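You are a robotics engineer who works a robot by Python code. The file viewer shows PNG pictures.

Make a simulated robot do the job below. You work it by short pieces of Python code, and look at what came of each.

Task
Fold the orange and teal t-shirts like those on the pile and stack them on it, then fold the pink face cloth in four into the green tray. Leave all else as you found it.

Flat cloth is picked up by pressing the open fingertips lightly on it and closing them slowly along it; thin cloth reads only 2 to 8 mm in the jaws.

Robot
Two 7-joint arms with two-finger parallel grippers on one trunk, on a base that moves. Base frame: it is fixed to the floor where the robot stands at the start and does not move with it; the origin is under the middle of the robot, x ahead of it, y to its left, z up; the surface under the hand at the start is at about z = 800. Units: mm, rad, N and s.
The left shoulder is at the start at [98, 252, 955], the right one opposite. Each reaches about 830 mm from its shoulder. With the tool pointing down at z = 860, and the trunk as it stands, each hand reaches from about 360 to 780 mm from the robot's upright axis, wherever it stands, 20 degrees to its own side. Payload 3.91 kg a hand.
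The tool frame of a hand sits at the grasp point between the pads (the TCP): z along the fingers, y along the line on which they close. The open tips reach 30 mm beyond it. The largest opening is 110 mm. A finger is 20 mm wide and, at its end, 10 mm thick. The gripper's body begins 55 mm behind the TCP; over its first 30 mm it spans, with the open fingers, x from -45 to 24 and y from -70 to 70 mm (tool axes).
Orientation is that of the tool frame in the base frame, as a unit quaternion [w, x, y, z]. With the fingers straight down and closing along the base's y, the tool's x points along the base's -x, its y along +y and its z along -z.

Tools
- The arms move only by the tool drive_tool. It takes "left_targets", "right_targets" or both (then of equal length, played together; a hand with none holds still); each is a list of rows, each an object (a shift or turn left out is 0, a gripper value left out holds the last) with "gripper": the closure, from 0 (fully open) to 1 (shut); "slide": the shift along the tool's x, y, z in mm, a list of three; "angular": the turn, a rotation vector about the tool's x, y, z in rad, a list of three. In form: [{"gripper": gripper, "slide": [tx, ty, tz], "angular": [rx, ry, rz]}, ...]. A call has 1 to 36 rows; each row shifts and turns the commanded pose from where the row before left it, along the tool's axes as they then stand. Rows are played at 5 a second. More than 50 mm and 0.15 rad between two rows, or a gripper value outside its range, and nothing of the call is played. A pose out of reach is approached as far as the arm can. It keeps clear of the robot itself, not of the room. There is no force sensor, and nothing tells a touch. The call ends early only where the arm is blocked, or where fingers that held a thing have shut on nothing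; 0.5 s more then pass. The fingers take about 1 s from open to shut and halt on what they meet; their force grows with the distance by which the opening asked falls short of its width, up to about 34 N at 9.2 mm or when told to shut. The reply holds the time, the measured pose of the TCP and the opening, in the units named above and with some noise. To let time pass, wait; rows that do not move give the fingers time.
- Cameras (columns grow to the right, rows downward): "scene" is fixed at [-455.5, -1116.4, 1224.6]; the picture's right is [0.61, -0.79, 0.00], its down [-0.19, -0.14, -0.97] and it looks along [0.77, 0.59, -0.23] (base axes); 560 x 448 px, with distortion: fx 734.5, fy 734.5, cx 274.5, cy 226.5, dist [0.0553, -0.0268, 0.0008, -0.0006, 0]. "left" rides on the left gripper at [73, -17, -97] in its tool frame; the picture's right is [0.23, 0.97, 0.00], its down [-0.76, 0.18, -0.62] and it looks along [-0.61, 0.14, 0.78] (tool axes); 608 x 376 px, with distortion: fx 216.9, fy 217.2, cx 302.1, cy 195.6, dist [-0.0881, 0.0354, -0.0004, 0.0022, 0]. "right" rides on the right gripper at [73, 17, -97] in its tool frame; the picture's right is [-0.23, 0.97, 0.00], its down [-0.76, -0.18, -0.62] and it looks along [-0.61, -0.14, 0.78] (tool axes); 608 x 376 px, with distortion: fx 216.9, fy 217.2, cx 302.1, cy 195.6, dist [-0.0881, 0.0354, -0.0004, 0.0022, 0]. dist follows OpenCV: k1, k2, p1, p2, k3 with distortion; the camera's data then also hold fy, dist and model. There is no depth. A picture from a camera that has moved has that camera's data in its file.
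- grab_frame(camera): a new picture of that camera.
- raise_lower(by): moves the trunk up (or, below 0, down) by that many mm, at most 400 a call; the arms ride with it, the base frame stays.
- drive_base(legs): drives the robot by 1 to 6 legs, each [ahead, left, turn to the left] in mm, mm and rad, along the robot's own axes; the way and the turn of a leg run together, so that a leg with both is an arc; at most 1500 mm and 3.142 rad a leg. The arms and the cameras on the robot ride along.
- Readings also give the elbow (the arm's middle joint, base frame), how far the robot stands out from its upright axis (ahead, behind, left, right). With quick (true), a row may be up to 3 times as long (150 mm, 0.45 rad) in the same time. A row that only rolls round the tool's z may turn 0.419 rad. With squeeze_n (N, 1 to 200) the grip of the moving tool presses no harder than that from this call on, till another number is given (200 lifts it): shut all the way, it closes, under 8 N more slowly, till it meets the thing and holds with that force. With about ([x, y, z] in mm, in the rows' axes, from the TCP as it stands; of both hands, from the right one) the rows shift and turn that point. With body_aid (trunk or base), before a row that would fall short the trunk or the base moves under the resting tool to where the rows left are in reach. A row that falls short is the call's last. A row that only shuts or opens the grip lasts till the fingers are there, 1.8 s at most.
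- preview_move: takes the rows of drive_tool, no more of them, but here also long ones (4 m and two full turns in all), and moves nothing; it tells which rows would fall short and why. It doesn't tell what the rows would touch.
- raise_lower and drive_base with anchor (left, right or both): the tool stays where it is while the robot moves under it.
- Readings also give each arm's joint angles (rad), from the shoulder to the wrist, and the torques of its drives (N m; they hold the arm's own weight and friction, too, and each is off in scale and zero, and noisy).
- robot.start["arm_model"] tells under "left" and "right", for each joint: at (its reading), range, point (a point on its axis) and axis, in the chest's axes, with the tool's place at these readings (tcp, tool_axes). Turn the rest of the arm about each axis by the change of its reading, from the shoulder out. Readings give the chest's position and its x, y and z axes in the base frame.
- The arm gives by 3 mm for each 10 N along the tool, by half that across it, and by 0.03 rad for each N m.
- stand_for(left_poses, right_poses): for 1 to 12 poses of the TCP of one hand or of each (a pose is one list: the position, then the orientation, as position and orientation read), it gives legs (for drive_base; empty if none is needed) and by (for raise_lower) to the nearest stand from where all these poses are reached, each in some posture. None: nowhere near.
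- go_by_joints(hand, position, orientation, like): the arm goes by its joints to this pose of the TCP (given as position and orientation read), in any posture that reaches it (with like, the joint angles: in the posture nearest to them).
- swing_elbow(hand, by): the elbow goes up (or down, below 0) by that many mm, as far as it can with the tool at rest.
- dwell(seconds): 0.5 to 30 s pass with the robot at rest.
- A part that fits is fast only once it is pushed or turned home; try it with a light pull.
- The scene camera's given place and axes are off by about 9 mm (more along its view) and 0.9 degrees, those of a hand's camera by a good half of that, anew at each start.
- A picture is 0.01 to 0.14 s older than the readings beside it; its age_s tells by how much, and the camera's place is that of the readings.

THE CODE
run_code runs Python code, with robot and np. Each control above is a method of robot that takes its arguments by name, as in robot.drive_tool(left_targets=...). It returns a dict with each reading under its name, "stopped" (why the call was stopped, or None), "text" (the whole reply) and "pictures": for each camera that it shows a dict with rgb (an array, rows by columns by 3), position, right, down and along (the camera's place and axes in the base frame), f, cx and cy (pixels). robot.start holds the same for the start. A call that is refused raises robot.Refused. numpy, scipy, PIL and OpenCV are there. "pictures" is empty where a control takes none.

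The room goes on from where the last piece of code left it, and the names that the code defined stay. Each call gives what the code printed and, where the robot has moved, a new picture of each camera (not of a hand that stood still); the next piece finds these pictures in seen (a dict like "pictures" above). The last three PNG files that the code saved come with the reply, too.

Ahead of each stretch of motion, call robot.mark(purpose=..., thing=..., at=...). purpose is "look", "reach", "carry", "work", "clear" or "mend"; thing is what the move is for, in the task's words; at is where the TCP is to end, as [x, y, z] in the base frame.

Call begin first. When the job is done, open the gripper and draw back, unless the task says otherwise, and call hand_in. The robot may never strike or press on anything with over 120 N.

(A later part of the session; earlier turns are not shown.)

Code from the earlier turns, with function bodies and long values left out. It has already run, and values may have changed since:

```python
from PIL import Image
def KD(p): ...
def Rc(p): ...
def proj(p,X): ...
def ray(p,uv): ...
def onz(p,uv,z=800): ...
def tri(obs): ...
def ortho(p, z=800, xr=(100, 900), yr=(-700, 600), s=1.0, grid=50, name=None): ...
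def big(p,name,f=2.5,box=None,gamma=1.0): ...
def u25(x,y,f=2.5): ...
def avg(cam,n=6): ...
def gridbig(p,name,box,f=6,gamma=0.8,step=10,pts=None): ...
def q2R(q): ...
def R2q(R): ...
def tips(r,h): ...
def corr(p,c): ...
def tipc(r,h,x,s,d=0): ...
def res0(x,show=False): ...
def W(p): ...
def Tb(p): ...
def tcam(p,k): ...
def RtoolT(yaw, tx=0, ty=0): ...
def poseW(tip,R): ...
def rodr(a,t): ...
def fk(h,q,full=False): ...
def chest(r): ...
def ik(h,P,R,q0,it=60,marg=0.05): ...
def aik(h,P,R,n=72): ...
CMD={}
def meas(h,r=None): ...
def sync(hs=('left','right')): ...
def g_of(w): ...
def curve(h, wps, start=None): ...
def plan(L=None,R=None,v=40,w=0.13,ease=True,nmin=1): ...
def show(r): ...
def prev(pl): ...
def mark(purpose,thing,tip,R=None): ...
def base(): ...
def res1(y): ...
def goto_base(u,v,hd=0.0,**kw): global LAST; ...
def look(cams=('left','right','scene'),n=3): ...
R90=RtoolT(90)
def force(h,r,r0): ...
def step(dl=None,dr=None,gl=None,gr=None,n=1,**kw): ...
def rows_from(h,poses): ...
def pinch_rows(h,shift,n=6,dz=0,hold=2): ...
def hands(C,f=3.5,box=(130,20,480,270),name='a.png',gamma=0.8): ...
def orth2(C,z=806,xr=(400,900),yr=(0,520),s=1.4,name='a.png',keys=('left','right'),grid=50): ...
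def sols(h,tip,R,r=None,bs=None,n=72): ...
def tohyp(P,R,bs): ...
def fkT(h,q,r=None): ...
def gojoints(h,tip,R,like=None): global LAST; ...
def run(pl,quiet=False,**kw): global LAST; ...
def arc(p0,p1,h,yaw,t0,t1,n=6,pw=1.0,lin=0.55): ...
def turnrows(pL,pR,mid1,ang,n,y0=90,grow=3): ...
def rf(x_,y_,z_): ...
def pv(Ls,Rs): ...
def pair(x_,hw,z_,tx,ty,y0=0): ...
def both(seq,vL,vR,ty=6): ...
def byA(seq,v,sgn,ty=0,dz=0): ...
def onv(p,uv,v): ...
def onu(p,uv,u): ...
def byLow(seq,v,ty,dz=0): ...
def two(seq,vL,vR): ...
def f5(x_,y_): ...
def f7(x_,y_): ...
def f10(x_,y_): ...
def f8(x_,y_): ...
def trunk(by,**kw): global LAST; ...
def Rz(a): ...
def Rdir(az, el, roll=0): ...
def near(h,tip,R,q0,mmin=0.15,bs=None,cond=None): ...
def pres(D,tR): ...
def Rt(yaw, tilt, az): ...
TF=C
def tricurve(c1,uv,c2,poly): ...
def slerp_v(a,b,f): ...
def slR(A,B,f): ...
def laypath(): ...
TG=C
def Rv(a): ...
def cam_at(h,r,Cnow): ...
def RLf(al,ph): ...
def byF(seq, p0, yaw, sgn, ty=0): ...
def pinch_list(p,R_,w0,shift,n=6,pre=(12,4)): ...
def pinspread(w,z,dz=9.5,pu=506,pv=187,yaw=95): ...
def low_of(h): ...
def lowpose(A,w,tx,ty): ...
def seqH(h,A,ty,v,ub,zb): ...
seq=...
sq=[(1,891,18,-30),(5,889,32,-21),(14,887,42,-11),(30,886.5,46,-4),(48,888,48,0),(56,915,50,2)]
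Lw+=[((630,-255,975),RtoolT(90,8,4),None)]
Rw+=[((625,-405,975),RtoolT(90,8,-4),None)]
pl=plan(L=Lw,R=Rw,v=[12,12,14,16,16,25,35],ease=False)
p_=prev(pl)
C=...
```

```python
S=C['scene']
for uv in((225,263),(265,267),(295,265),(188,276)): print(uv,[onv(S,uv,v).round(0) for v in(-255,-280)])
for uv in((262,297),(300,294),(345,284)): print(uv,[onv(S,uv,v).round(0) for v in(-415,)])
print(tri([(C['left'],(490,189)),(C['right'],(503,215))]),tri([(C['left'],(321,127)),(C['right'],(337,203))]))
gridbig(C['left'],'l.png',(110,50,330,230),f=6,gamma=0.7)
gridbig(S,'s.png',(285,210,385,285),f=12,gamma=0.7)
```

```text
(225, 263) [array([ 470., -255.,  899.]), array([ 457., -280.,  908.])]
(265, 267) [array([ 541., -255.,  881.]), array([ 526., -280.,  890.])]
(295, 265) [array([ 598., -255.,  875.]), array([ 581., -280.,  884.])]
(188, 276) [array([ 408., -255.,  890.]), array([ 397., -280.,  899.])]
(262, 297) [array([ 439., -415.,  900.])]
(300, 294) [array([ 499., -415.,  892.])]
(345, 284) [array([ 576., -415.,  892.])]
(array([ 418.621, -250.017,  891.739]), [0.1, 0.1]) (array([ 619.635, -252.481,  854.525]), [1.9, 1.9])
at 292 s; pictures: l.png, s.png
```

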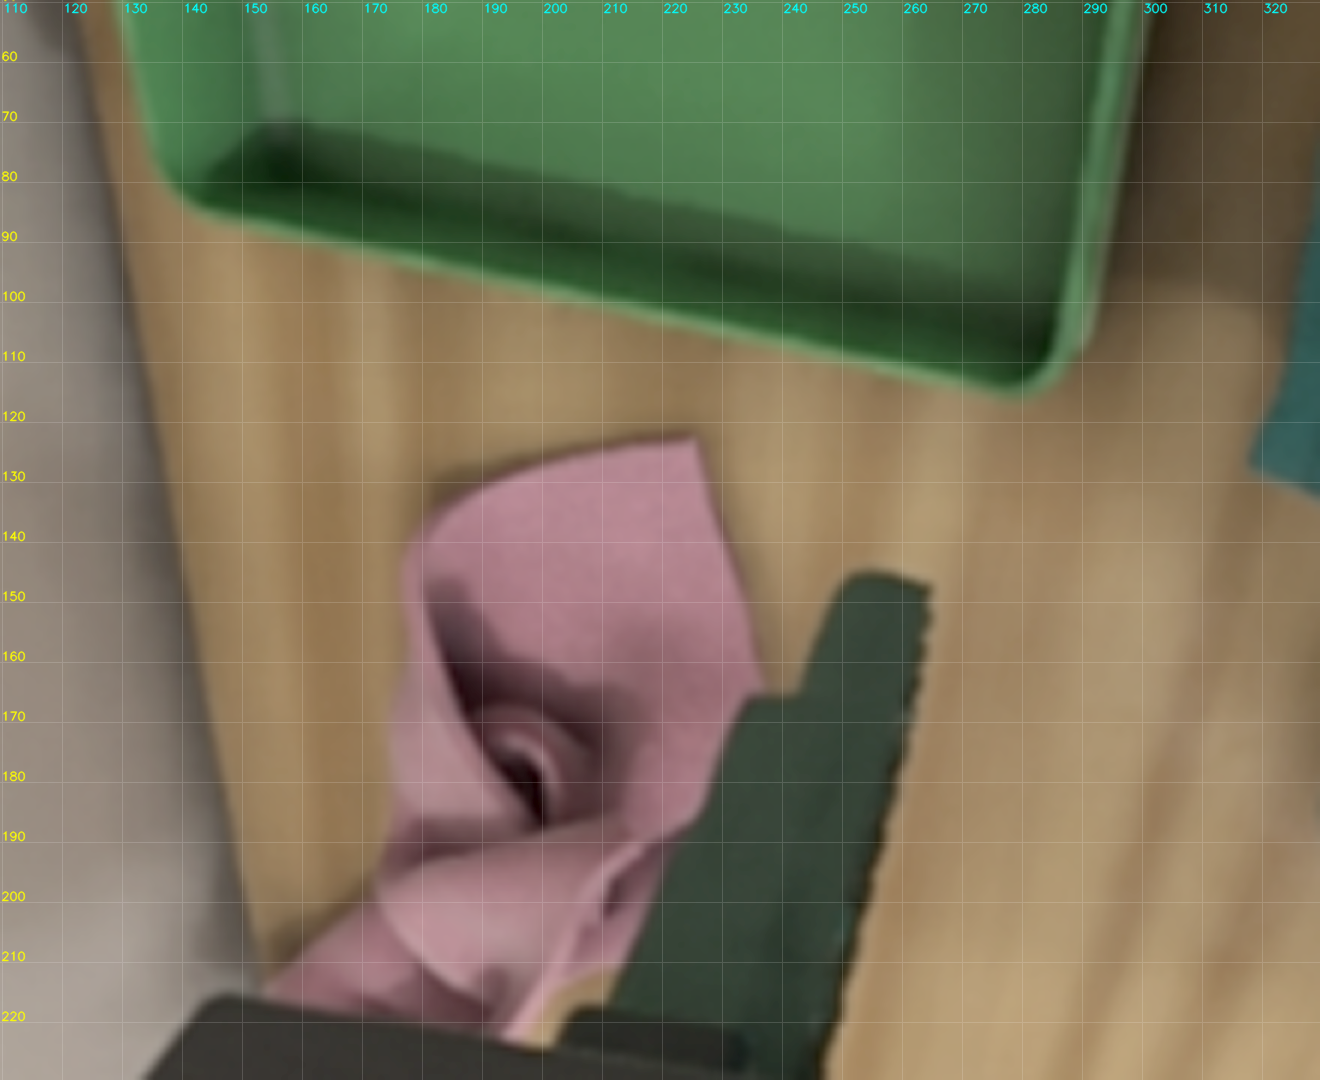

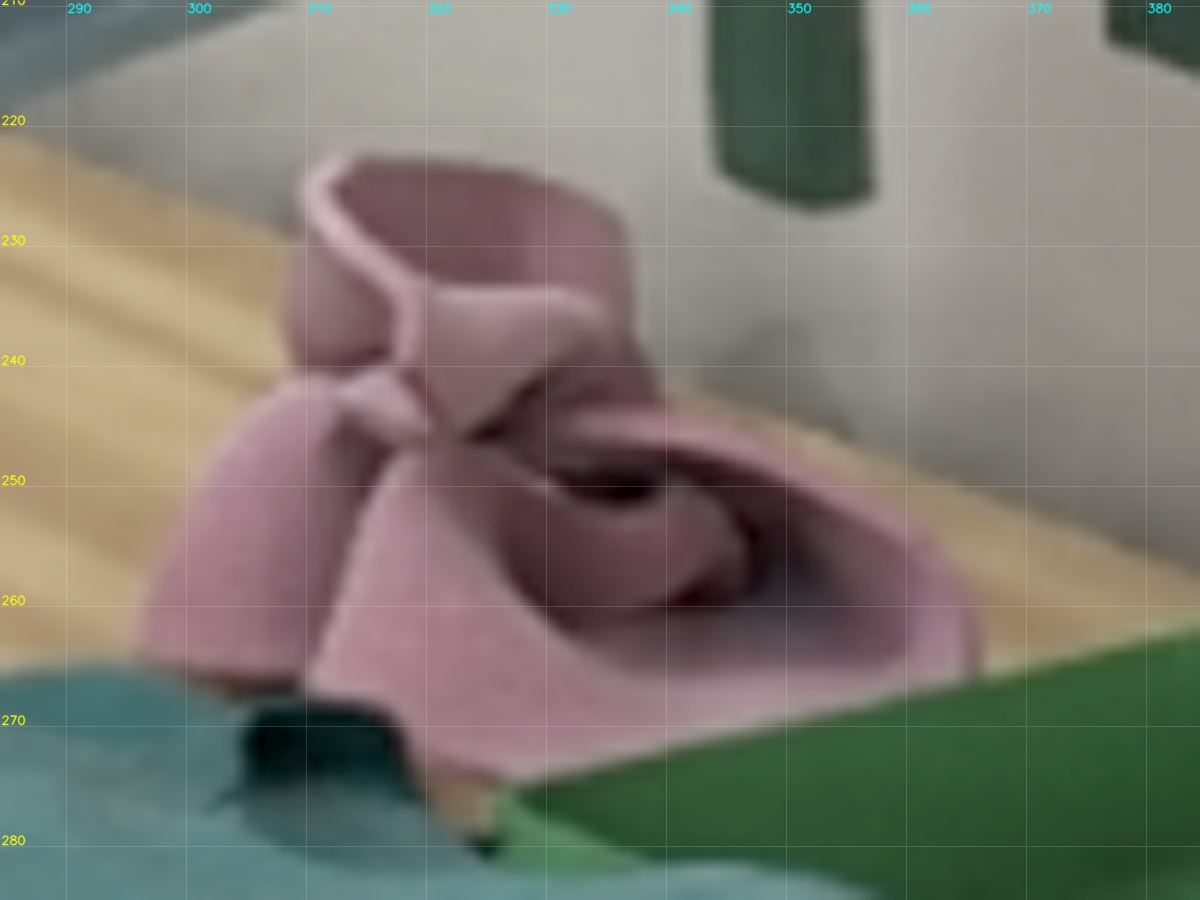

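```python
TP0=C
print('flat corner',tri([(C['left'],(225.5,122.5)),(C['right'],(273,208))]),onz(C['left'],(225.5,122.5),804))
mark('reach','pink face cloth',(765,-180,830),R90)
r=goto_base(72,-50)
C=look(n=8);TP1=C
big(C['right'],'r.png',2,gamma=0.7);big(C['left'],'l.png',2,gamma=0.7)
gridbig(C['scene'],'s.png',(285,210,385,285),f=12,gamma=0.7)
```

```text
flat corner (array([ 748.418, -211.889,  815.037]), [0.2, 0.2]) [ 753.064 -207.828  804.   ]
t=295.1 stopped=None
 left: tip [681.5  35.8 975.8] err [0. 0. 0.] ang 0.000 w 50.0 q [ 2.42  0.37 -1.59  1.35 -1.42  1.57 -0.58] tq [21.7 -0.5  7.3 -3.  -0.2 -0.   0. ]
 right: tip [ 676.4 -113.7  975.3] err [0. 0. 0.] ang 0.000 w 49.7 q [ 2.4   0.3  -1.56  1.32  1.71 -1.58 -0.55] tq [18.7  1.6  7.  -1.   0.   0.1  0.1]
base [ 73.976 -45.027  -0.005]
at 295 s; pictures: scene, right, left, r.png, l.png, s.png
```

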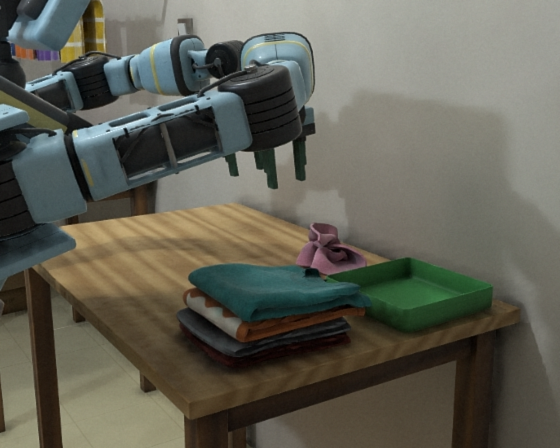

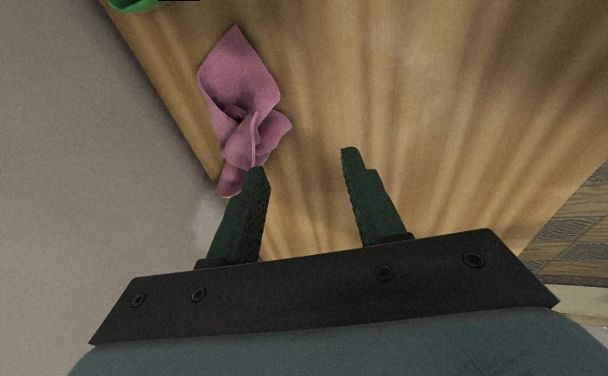

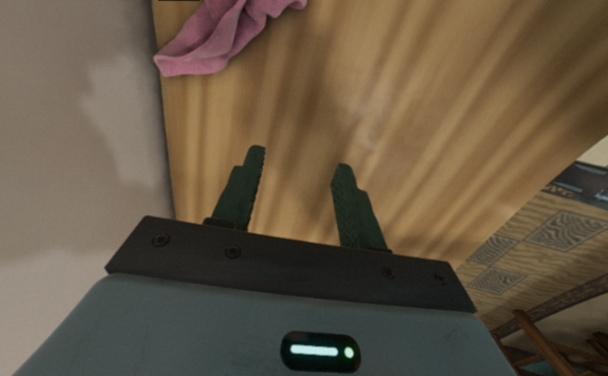

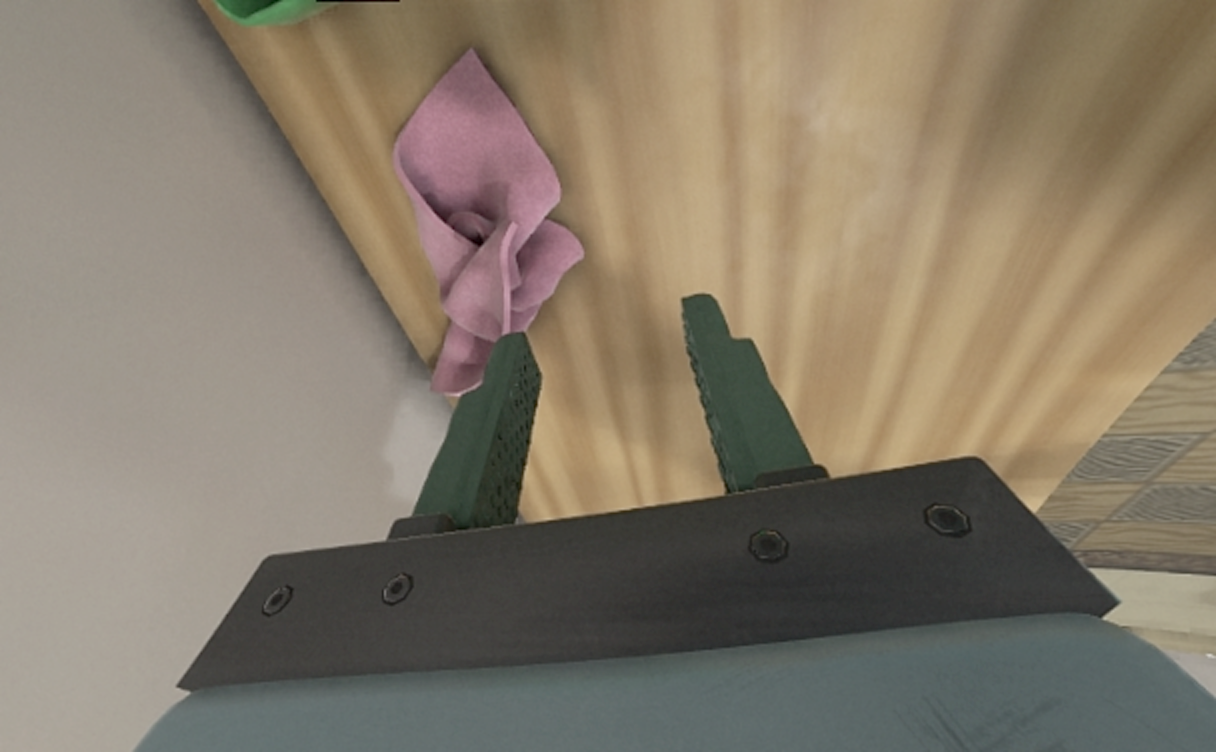

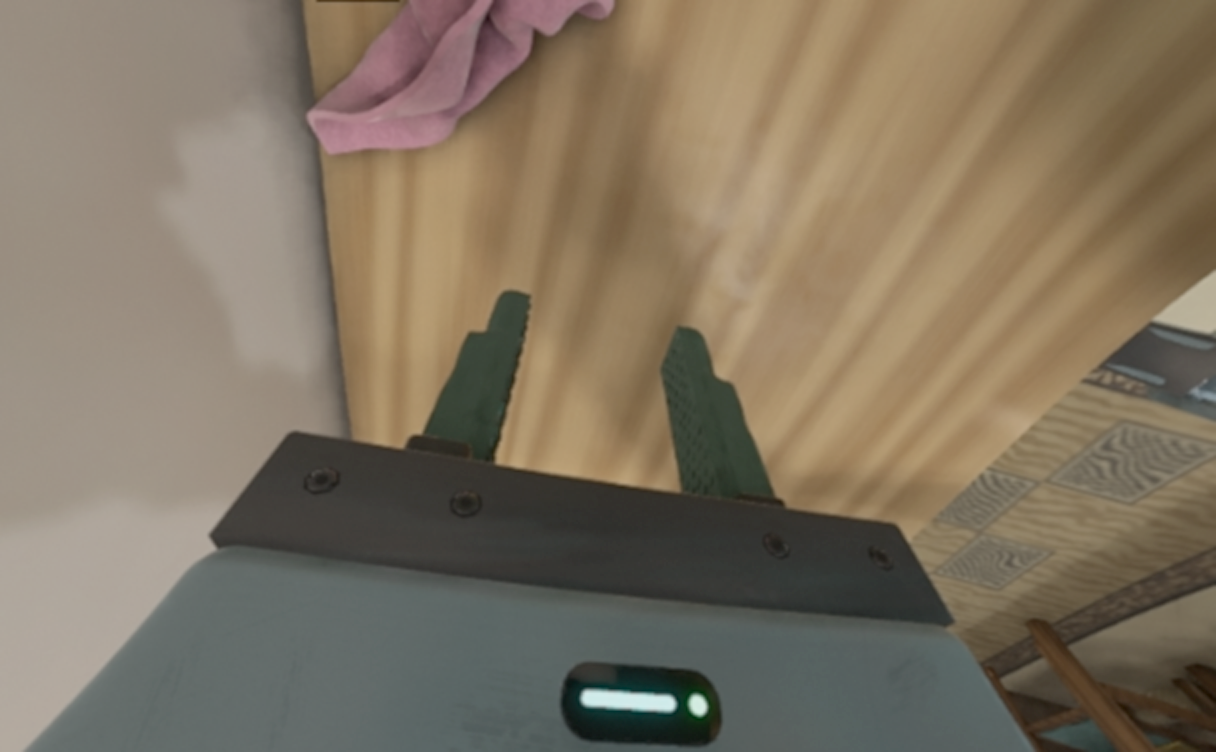

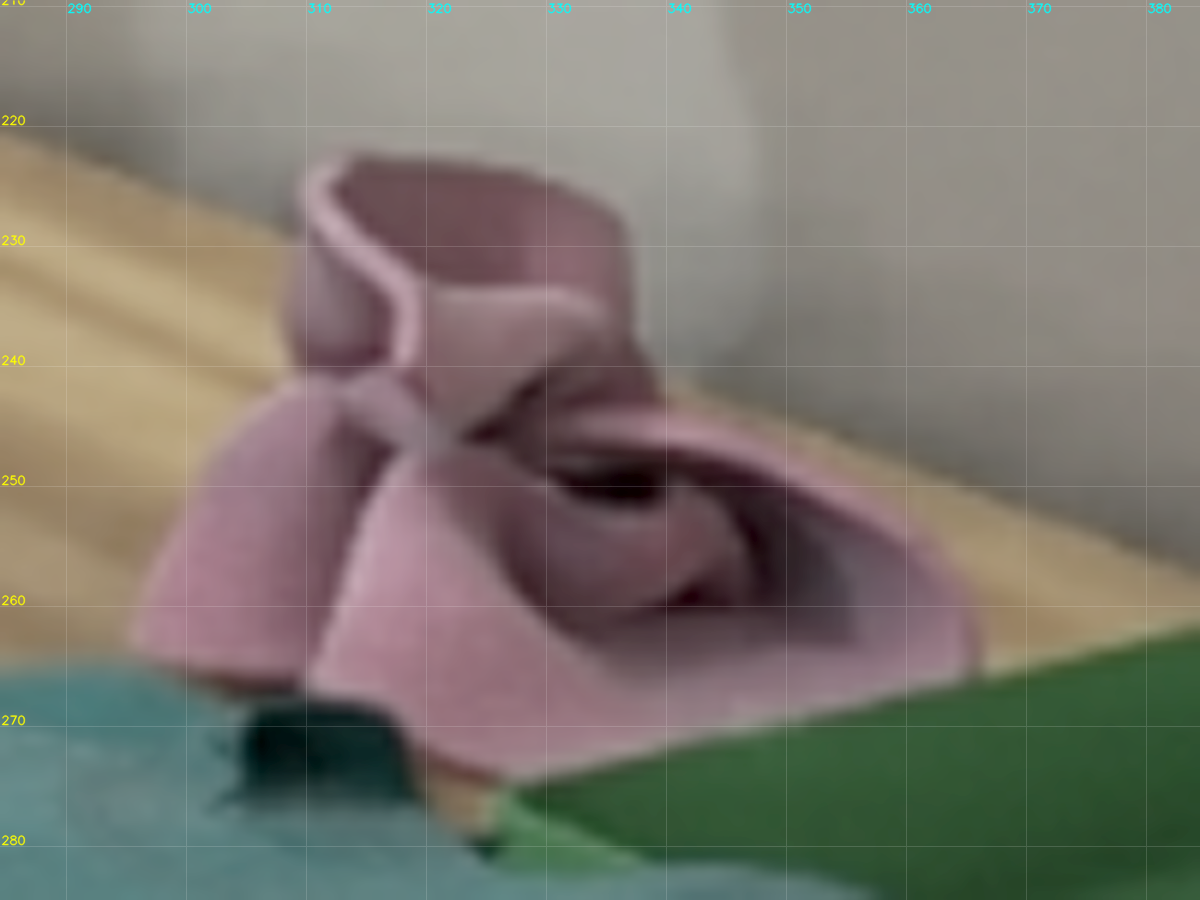

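```python
print('flat corner',tri([(TP0['left'],(225.5,122.5)),(C['right'],(235.5,24))]),onz(C['right'],(235.5,24),804))
gridbig(C['right'],'r.png',(185,10,305,210),f=6,gamma=0.7)
Image.fromarray(np.hstack([ortho(C['right'],z=804,xr=(680,920),yr=(-260,60),s=2.5,grid=25),ortho(TP0['left'],z=804,xr=(680,920),yr=(-260,60),s=2.5,grid=25)])).save('a.png')
print('standing tip',tri([(C['right'],(257,111)),(C['scene'],(318,241))]),tri([(C['right'],(257,111)),(TP0['left'],(215,189))]))
print('near corner',tri([(C['right'],(291,127)),(C['left'],(306,5))]))
```

```text
flat corner (array([ 762.658, -200.201,  783.924]), [1.4, 1.4]) [ 756.142 -199.786  804.   ]
standing tip (array([ 740.911, -118.986,  861.464]), [0.9, 0.9]) (array([ 749.279, -113.525,  843.232]), [0.4, 0.4])
near corner (array([721.406, -73.46 , 814.087]), [1.2, 1.2])
at 295 s; pictures: r.png, a.png
```

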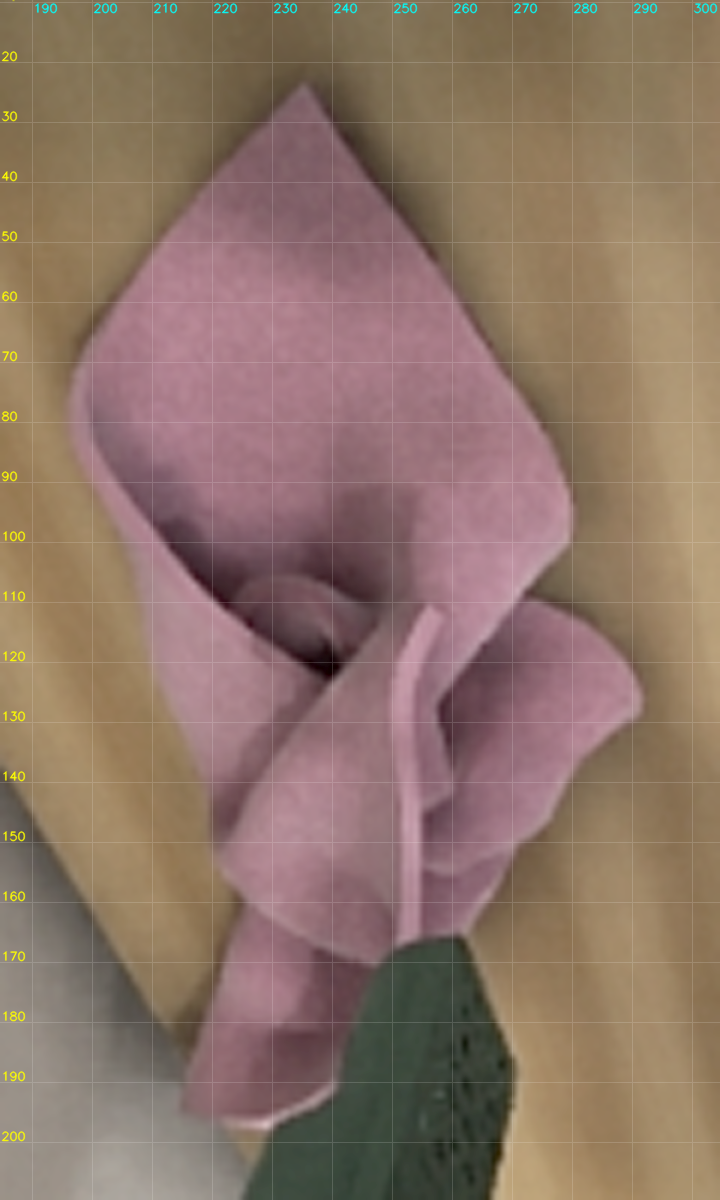

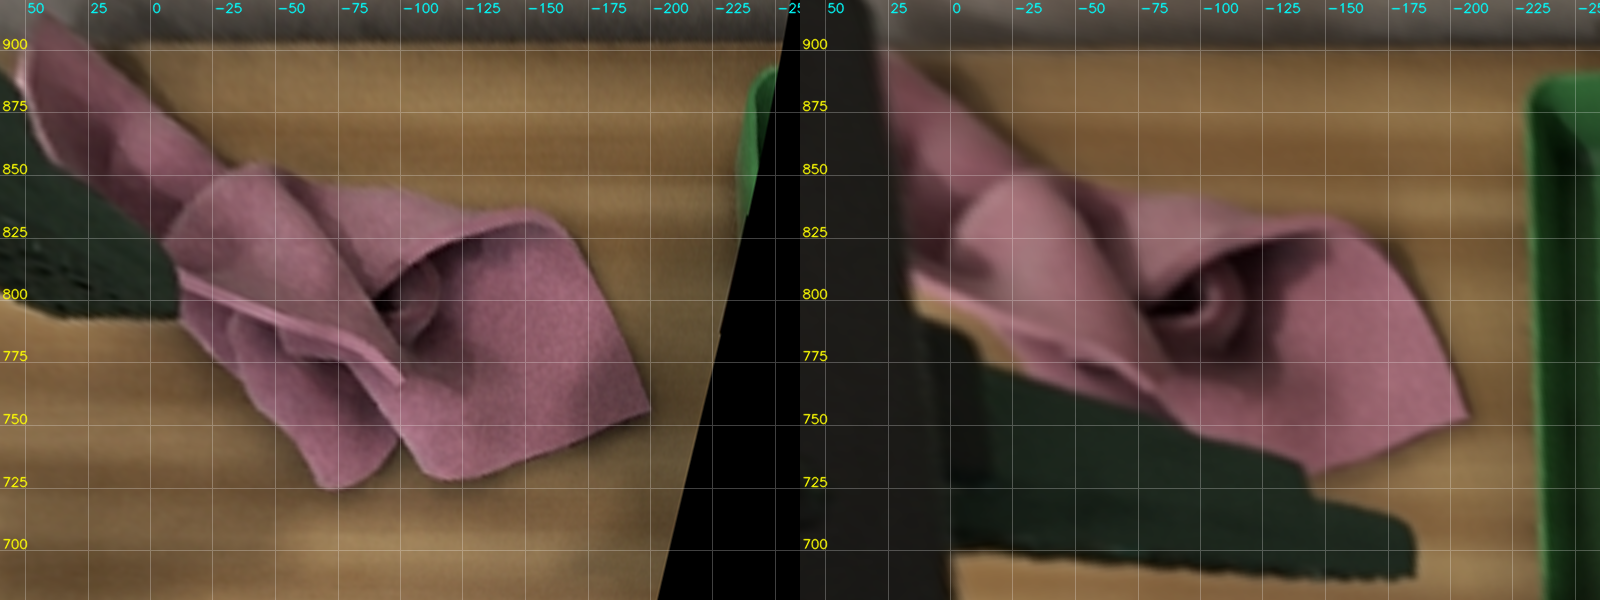

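```python
RP=RtoolT(67);pP=np.array([768.5,-170.5,799.5])
pl=plan(R=[((745,-168,900),RtoolT(74,3,0),g_of(44)),(pP+[0,0,28],RP,g_of(42))],v=[40,30])
pl2=plan(R=[((745,-168,900),RtoolT(74,3,0),g_of(44)),(pP+[0,0,28],RP,g_of(42)),(pP,RP,None)],v=30)
p_=prev(pl2)
if 'every row' in p_['text']:
    mark('reach','corner of the pink face cloth',pP,RP)
    run(pl);C=look(n=5)
    P=proj(C['right'],np.array([[pP[0],pP[1],803]+RP@np.array([sx,sy,0]) for sx in(10,-10) for sy in(-31,-21,21,31)]))
    gridbig(C['right'],'r.png',(190,50,410,240),f=4,gamma=0.7,pts=P)
    print(onz(C['right'],(300,110),803))
```

```text
preview: every row is in reach
t=296.9 stopped=None
 left: tip [681.5  36.9 975.7] err [-0.1  1.  -0.1] ang 0.000 w 50.0 q [ 2.42  0.37 -1.59  1.35 -1.42  1.57 -0.58] tq [21.3 -0.   7.3 -2.9 -0.1 -0.1  0. ]
 right: tip [ 768.2 -169.6  827.4] err [-0.3  0.9 -0.1] ang 0.005 w 43.6 q [ 2.14  0.04 -1.62  0.53  1.61 -1.55 -0.68] tq [21.9  1.1  3.3 -0.2  0.   0.   0.2]
[ 751.131 -196.168  803.   ]
at 297 s; pictures: scene, right, r.png
```

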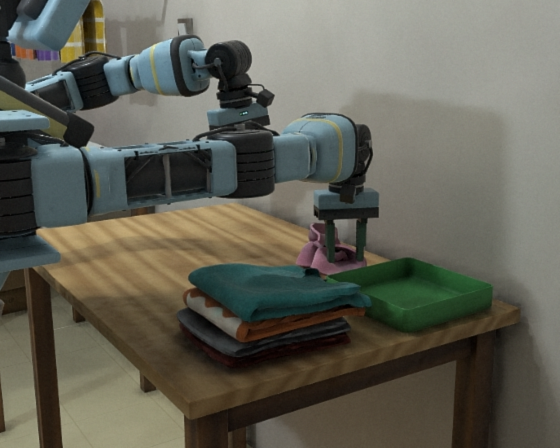

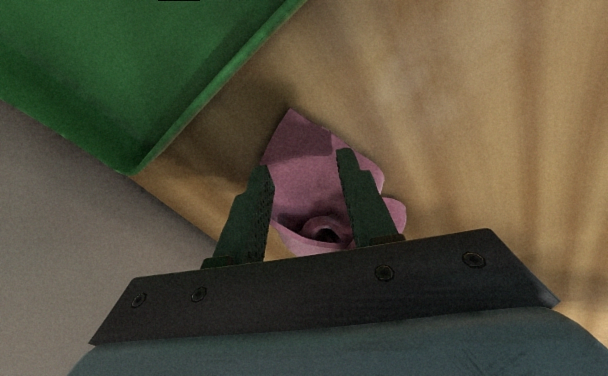

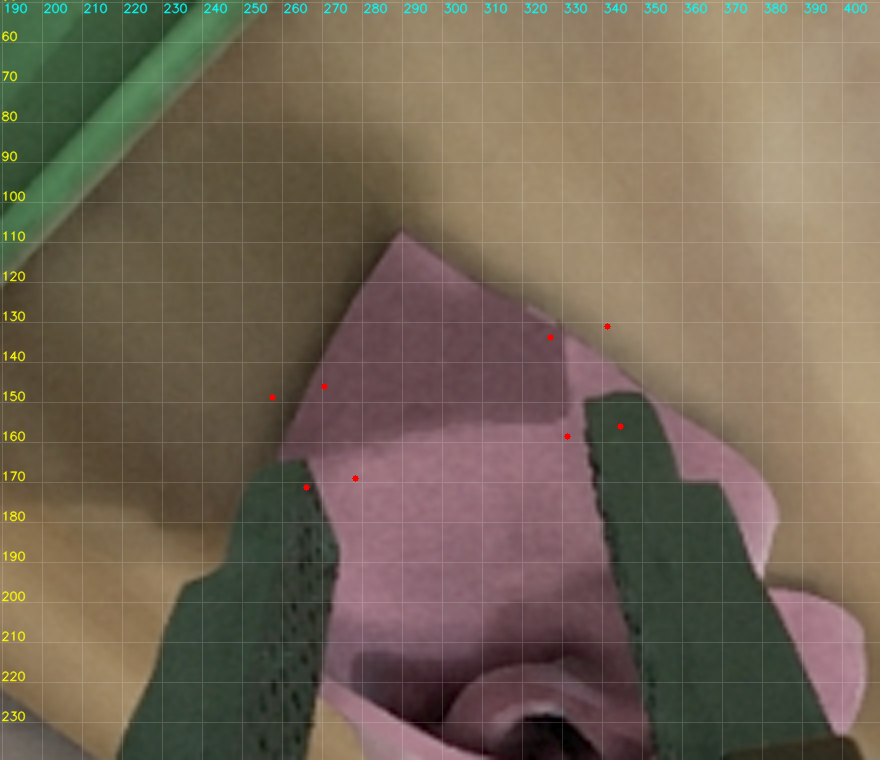

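```python
pP2=pP+3*RP[:,0]
pl={'right':pinch_list(pP2,RP,43.6,(0,0,0),n=6,pre=(16,6))}
run(pl);C=look(n=4);gridbig(C['right'],'r.png',(190,50,410,240),f=4,gamma=0.7)
```

```text
t=305.4 stopped=None
 left: tip [681.1  36.6 976. ] err [-0.4  0.8  0.2] ang 0.000 w 50.0 q [ 2.42  0.37 -1.59  1.35 -1.41  1.57 -0.58] tq [21.2 -0.2  7.4 -3.  -0.2 -0.1  0. ]
 right: tip [ 767.7 -172.7  802.1] err [0.4 0.6 2.6] ang 0.003 w 0.0 q [ 2.11  0.05 -1.68  0.55  1.66 -1.49 -0.68] tq [19.3  0.4  3.  -0.3  0.2 -0.   0.1]
at 305 s; pictures: scene, right, r.png
```

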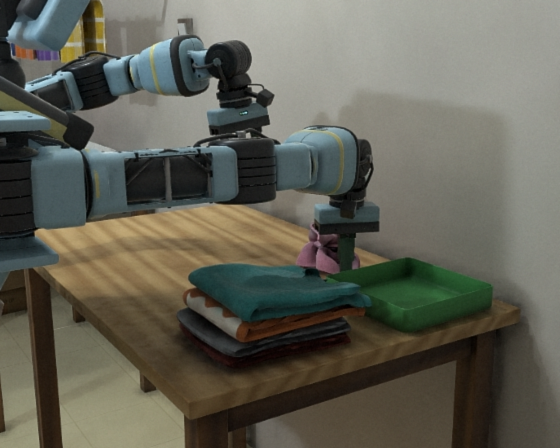

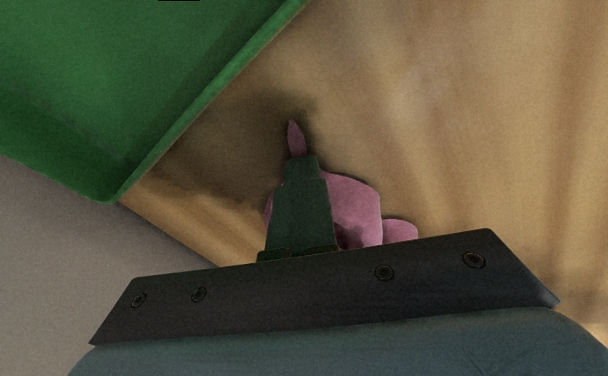

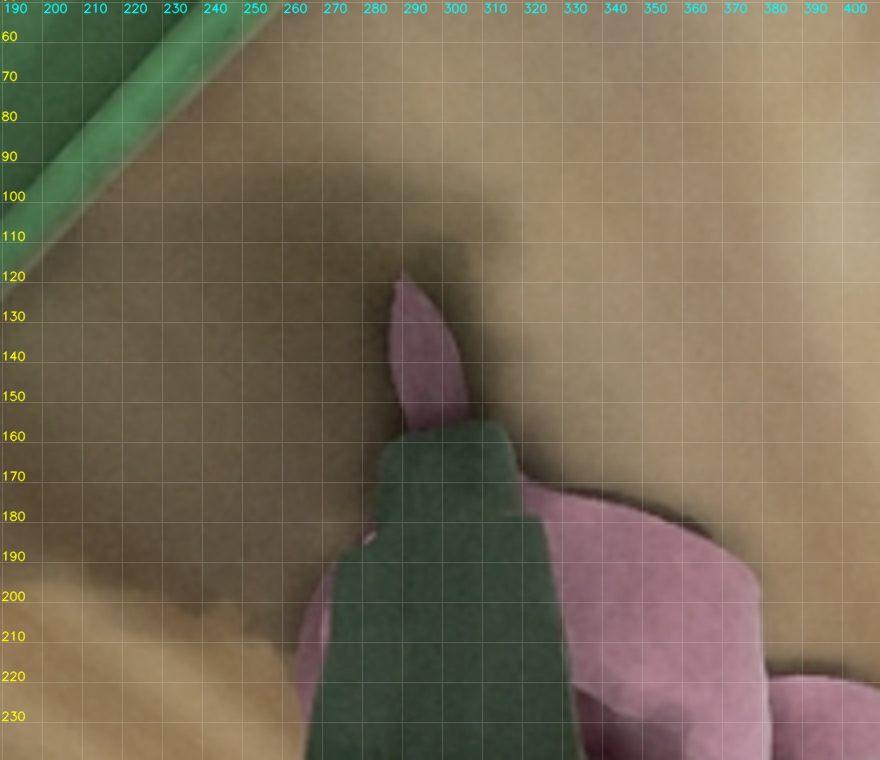

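```python
t0=CMD['right'][0]
pl=plan(R=[(t0+[-1,2,20],RP,None),(t0+[-8,12,55],RtoolT(67,3,0),None)],v=20)
mark('carry','pink face cloth',(600,-40,1230),RP)
run(pl);C=look(n=4);gridbig(C['right'],'r.png',(190,50,410,240),f=4,gamma=0.7);gridbig(C['scene'],'s.png',(285,190,385,285),f=9,gamma=0.7)
```

```text
t=306.6 stopped=None
 left: tip [681.3  36.7 975.8] err [-0.2  0.9  0. ] ang 0.000 w 50.0 q [ 2.42  0.37 -1.59  1.35 -1.41  1.57 -0.58] tq [21.2 -0.1  7.2 -2.9 -0.1 -0.1  0. ]
 right: tip [ 759.4 -161.   854.8] err [0.1 0.2 0.3] ang 0.004 w 0.0 q [ 2.2   0.12 -1.66  0.76  1.62 -1.53 -0.53] tq [21.7  0.4  5.2 -0.8  0.1 -0.1  0.1]
at 307 s; pictures: scene, right, r.png, s.png
```

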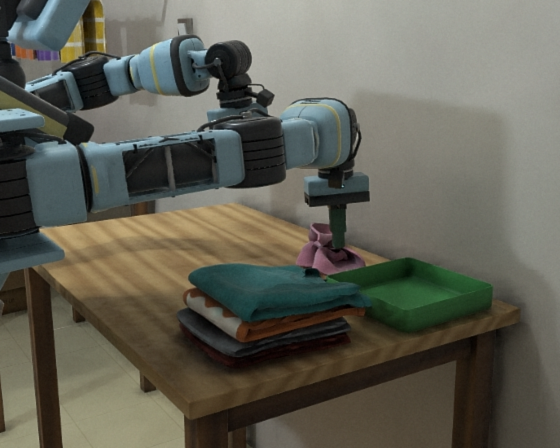

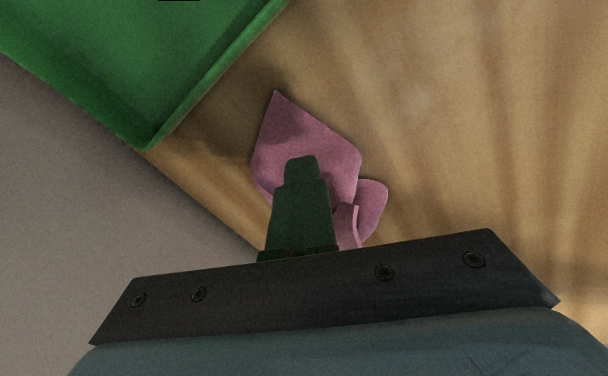

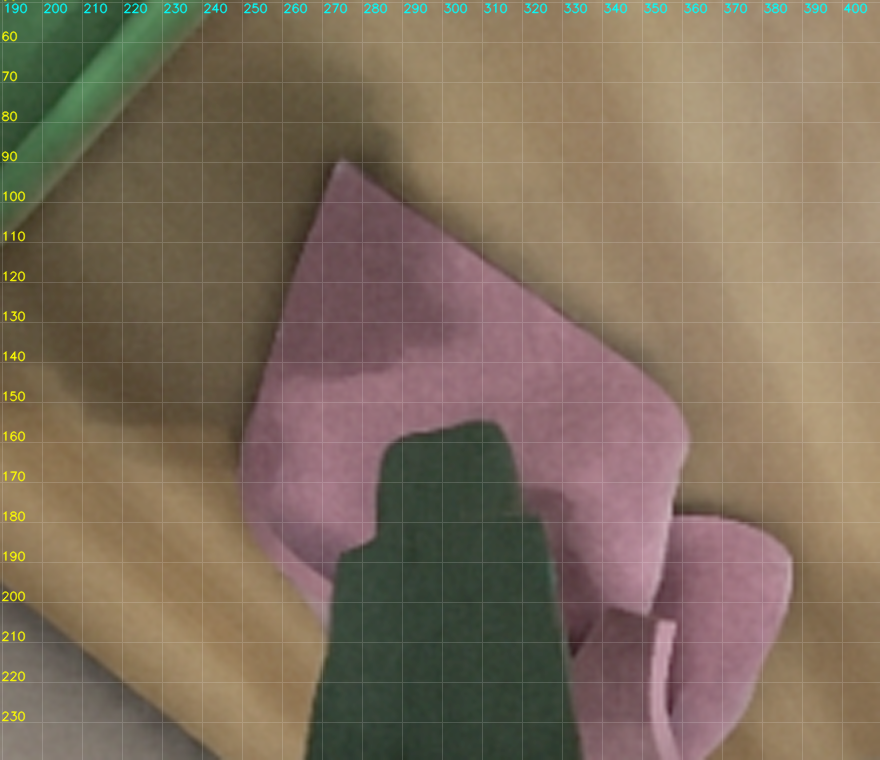

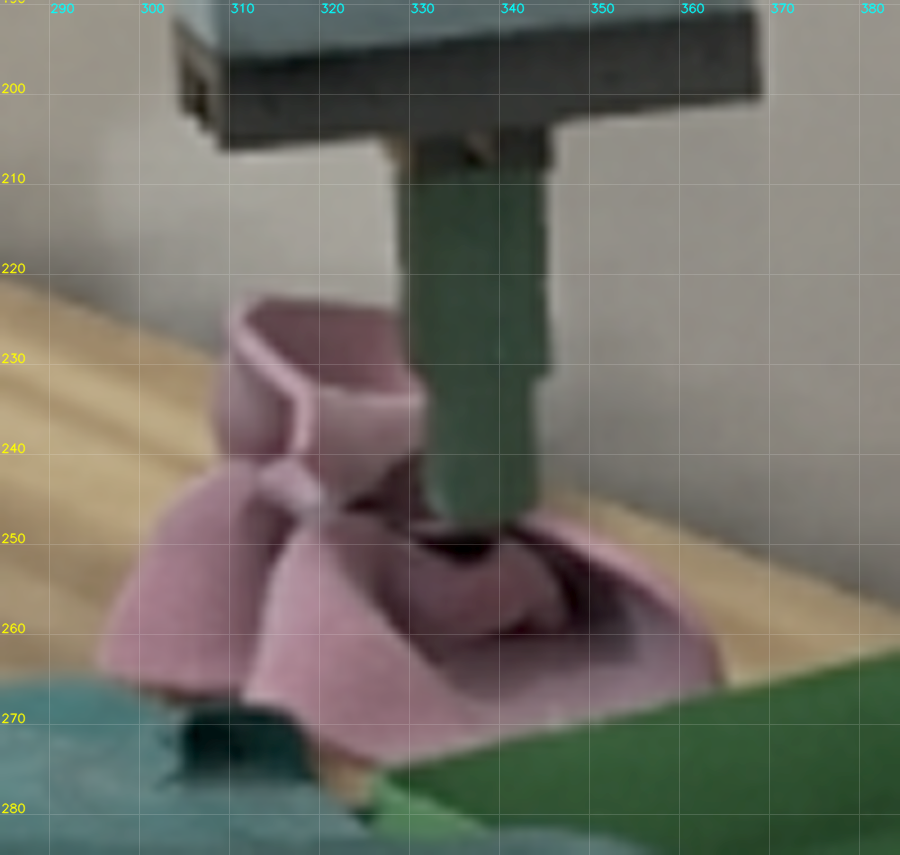

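```python
C=look(n=10);TP2=C
S,Rr_=C['scene'],C['right']
print('tip',tri([(Rr_,(355,205)),(TP1['right'],(257,111)),(TP0['left'],(215,189))]))
for uv in((353,220),(355,235),(358,245)):
    print('edge',uv,tricurve(Rr_,uv,TP1['right'],[(257,111),(252,122),(252,140),(253,168)]))
for uv in((252,122),(252,140),(253,155),(253,165)):
    print('edge S',uv,tricurve(TP1['right'],uv,S,[(320,246),(313,242),(318,240),(319,234),(314,229),(310,224)]))
print('2nd edge',tricurve(Rr_,(342,202),TP1['right'],[(257,111),(247,113),(240,122),(228,138)]))
print('2nd edge',tricurve(Rr_,(334,211),TP1['right'],[(257,111),(247,113),(240,122),(228,138)]))
gridbig(Rr_,'r.png',(300,150,400,255),f=9,gamma=0.7)
gridbig(TG['left'],'l.png',(320,155,420,205),f=11,gamma=0.7)
gridbig(TF['right'],'r2.png',(60,0,200,110),f=8,gamma=0.6)
```

```text
tip (array([ 745.152, -117.19 ,  853.108]), [2.8, 0.5, 3.3])
edge (353, 220) (array([ 750. , -110.4,  863.6]), [0.1, 0.1], array([252.6, 120.6]))
edge (355, 235) (array([755.6, -96.9, 865.2]), [0.0, 0.0], array([252. , 132.8]))
edge (358, 245) (array([757.3, -89.7, 869.1]), [0.1, 0.1], array([252., 140.]))
edge S (252, 122) (array([ 746.9, -112.3,  872.5]), [0.1, 0.1], array([319., 234.]))
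edge S (252, 140) (array([773.9, -74.6, 837.1]), [0.0, 0.0], array([319. , 245.4]))
edge S (253, 155) (array([761.6, -72. , 873.3]), [0.0, 0.0], array([313.2, 228. ]))
edge S (253, 165) (array([792.4, -30.6, 830. ]), [0.0, 0.0], array([313.7, 242.4]))
2nd edge (array([ 755.5, -113.4,  842.9]), [0.0, 0.0], array([252.8, 111.8]))
2nd edge (array([ 763.3, -113.3,  848.8]), [0.0, 0.0], array([245.4, 115. ]))
at 307 s; pictures: r.png, l.png, r2.png
```

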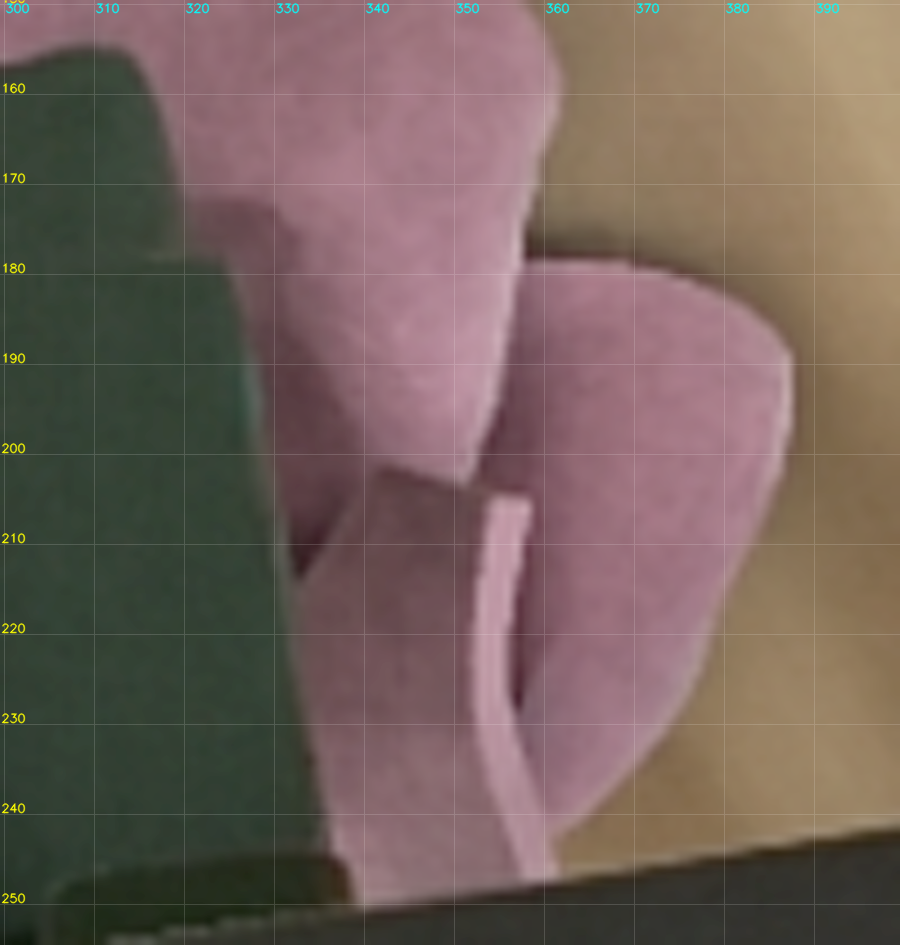

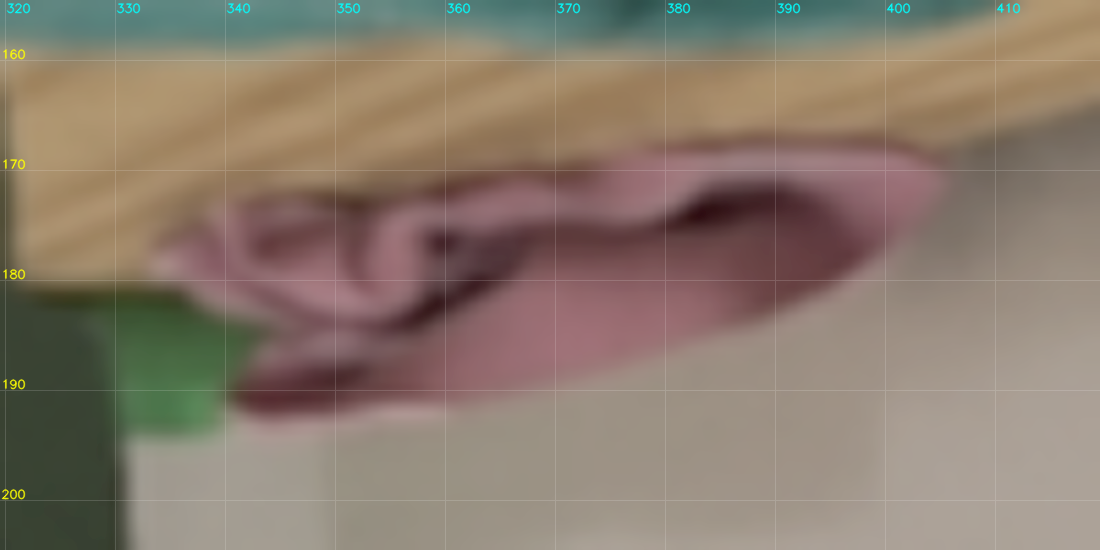

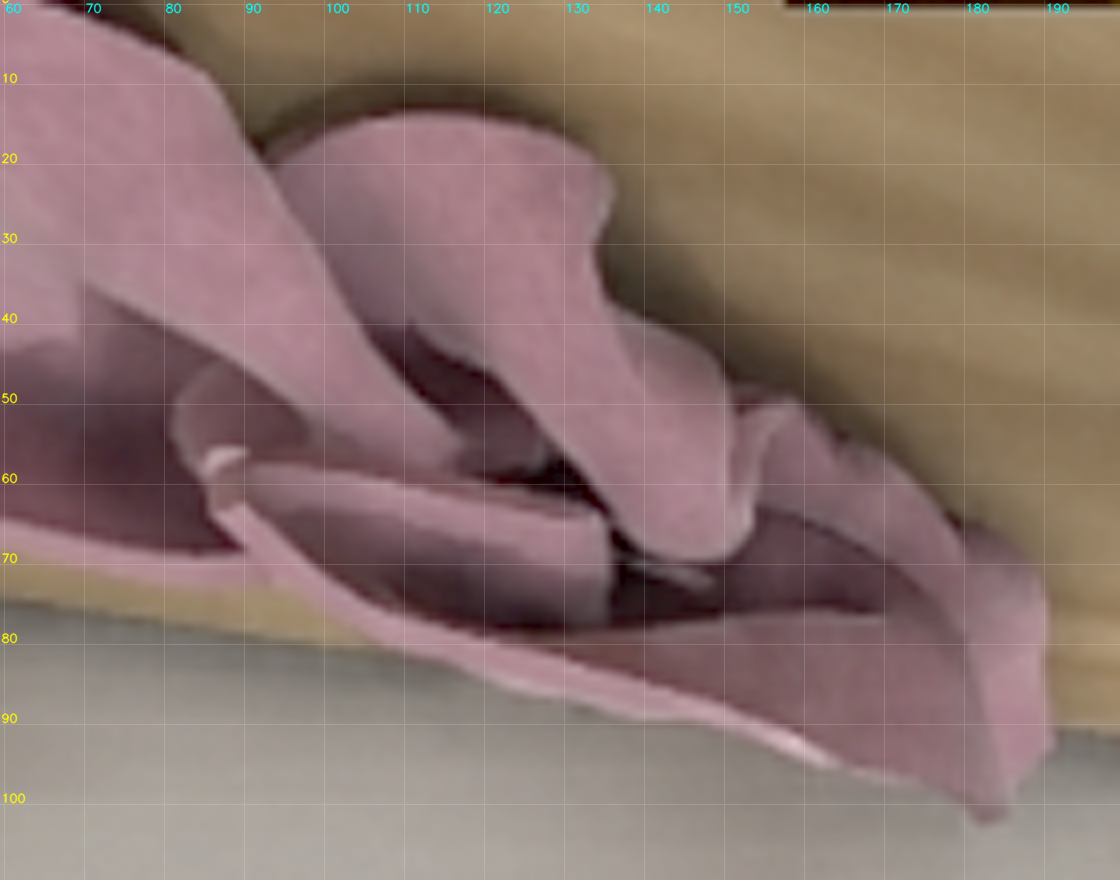

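```python
Rr_=C['right']
c0=onz(Rr_,(275,89.5),803);a=onz(Rr_,(350,143),803);b=onz(Rr_,(252,148),804)
eP=(a-c0)[:2]/np.linalg.norm((a-c0)[:2]);eQ=(b-c0)[:2]/np.linalg.norm((b-c0)[:2])
print(c0,a,b,np.degrees(np.arctan2(eP[1],eP[0])),np.degrees(np.arctan2(eQ[1],eQ[0])))
azP=np.degrees(np.arctan2(eP[1],eP[0]));RP=RtoolT(azP-90)
pP=np.r_[c0[:2]+eP*34+eQ*20,799.3];print(pP)
pl=plan(R=[(pP+[0,0,48],RtoolT(azP-90+14),g_of(40)),(pP+[0,0,26],RP,g_of(52))],v=25)
pl2=plan(R=[(pP+[0,0,48],RtoolT(azP-90+14),g_of(40)),(pP+[0,0,26],RP,g_of(52)),(pP,RP,None)],v=25)
p_=prev(pl2)
if 'every row' in p_['text']:
    mark('mend','corner of the pink face cloth',pP,RP)
    run(pl);C=look(n=5)
    P=proj(C['right'],np.array([[pP[0],pP[1],803]+RP@np.array([sx,sy,0]) for sx in(10,-10) for sy in(-36,-26,26,36)]))
    gridbig(C['right'],'r.png',(190,50,410,240),f=4,gamma=0.7,pts=P)
```

```text
[ 756.107 -205.809  803.   ] [ 731.116 -135.709  803.   ] [ 804.058 -180.663  804.   ] 109.6216472679905 27.673204519943532
[ 762.402 -164.494  799.3  ]
preview: every row is in reach
t=308.6 stopped=None
 left: tip [681.4  36.7 975.8] err [-0.1  0.8  0. ] ang 0.000 w 50.0 q [ 2.42  0.37 -1.58  1.35 -1.41  1.58 -0.58] tq [21.2 -0.   7.3 -3.  -0.1 -0.1  0. ]
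 right: tip [ 762.4 -163.8  825.1] err [-0.1  0.7 -0.2] ang 0.005 w 51.8 q [ 2.15  0.06 -1.68  0.61  1.67 -1.52  0.19] tq [21.9  1.3  4.  -0.5  0.1 -0.   0.1]
at 309 s; pictures: scene, right, r.png
```

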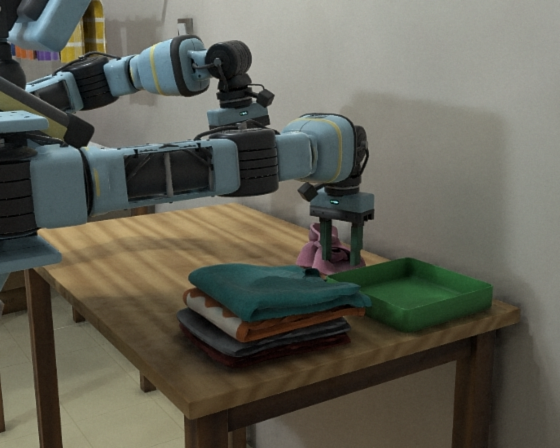

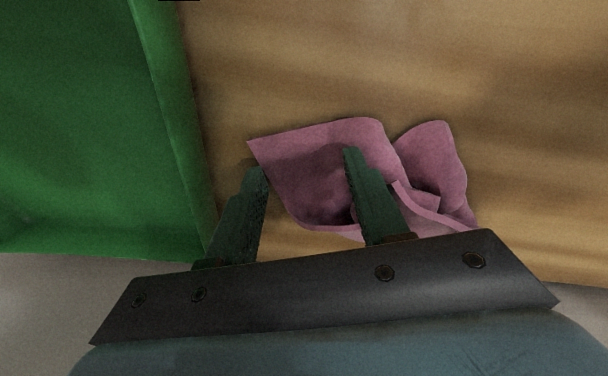

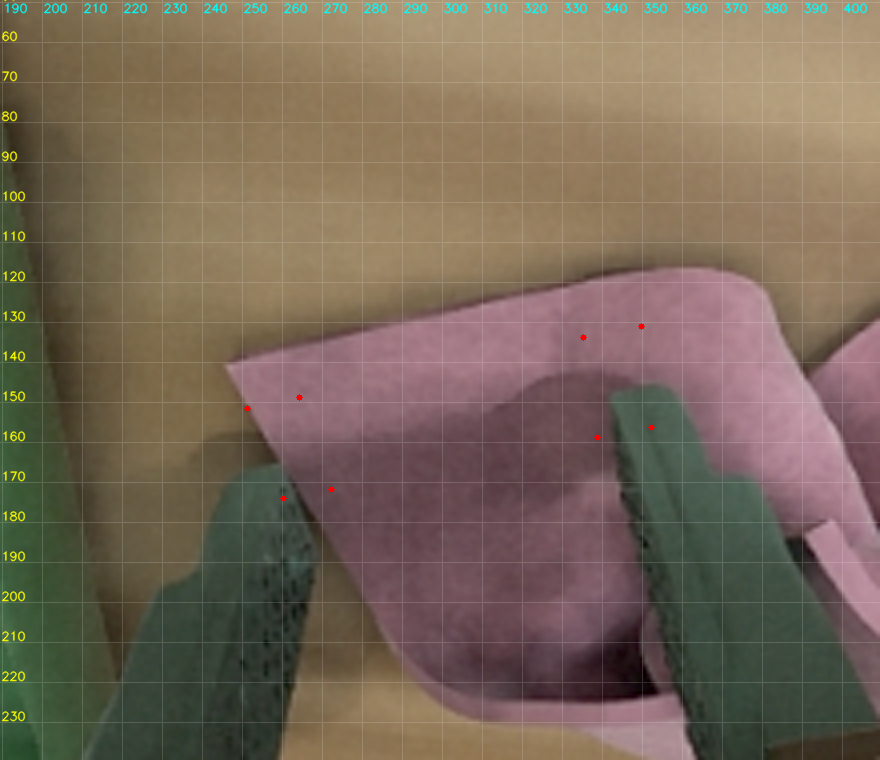

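```python
pP2=pP+np.r_[3*eP,0]
pl={'right':pinch_list(pP2,RP,51.8,(0,0,0),n=7,pre=(15,6),)[:-1]}
run(pl);C=look(n=4);gridbig(C['right'],'r.png',(190,50,410,240),f=4,gamma=0.7)
```

```text
t=321.9 stopped=None
 left: tip [681.1  36.7 975.9] err [-0.4  0.9  0.1] ang 0.000 w 50.0 q [ 2.42  0.37 -1.58  1.35 -1.41  1.58 -0.58] tq [21.3 -0.1  7.4 -3.  -0.1 -0.1  0. ]
 right: tip [ 761.1 -160.4  802.1] err [-0.3  1.3  2.8] ang 0.002 w 8.6 q [ 2.12  0.06 -1.67  0.61  1.64 -1.49  0.2 ] tq [19.5  0.7  3.  -0.6  0.2  0.   0.2]
at 322 s; pictures: scene, right, r.png
```

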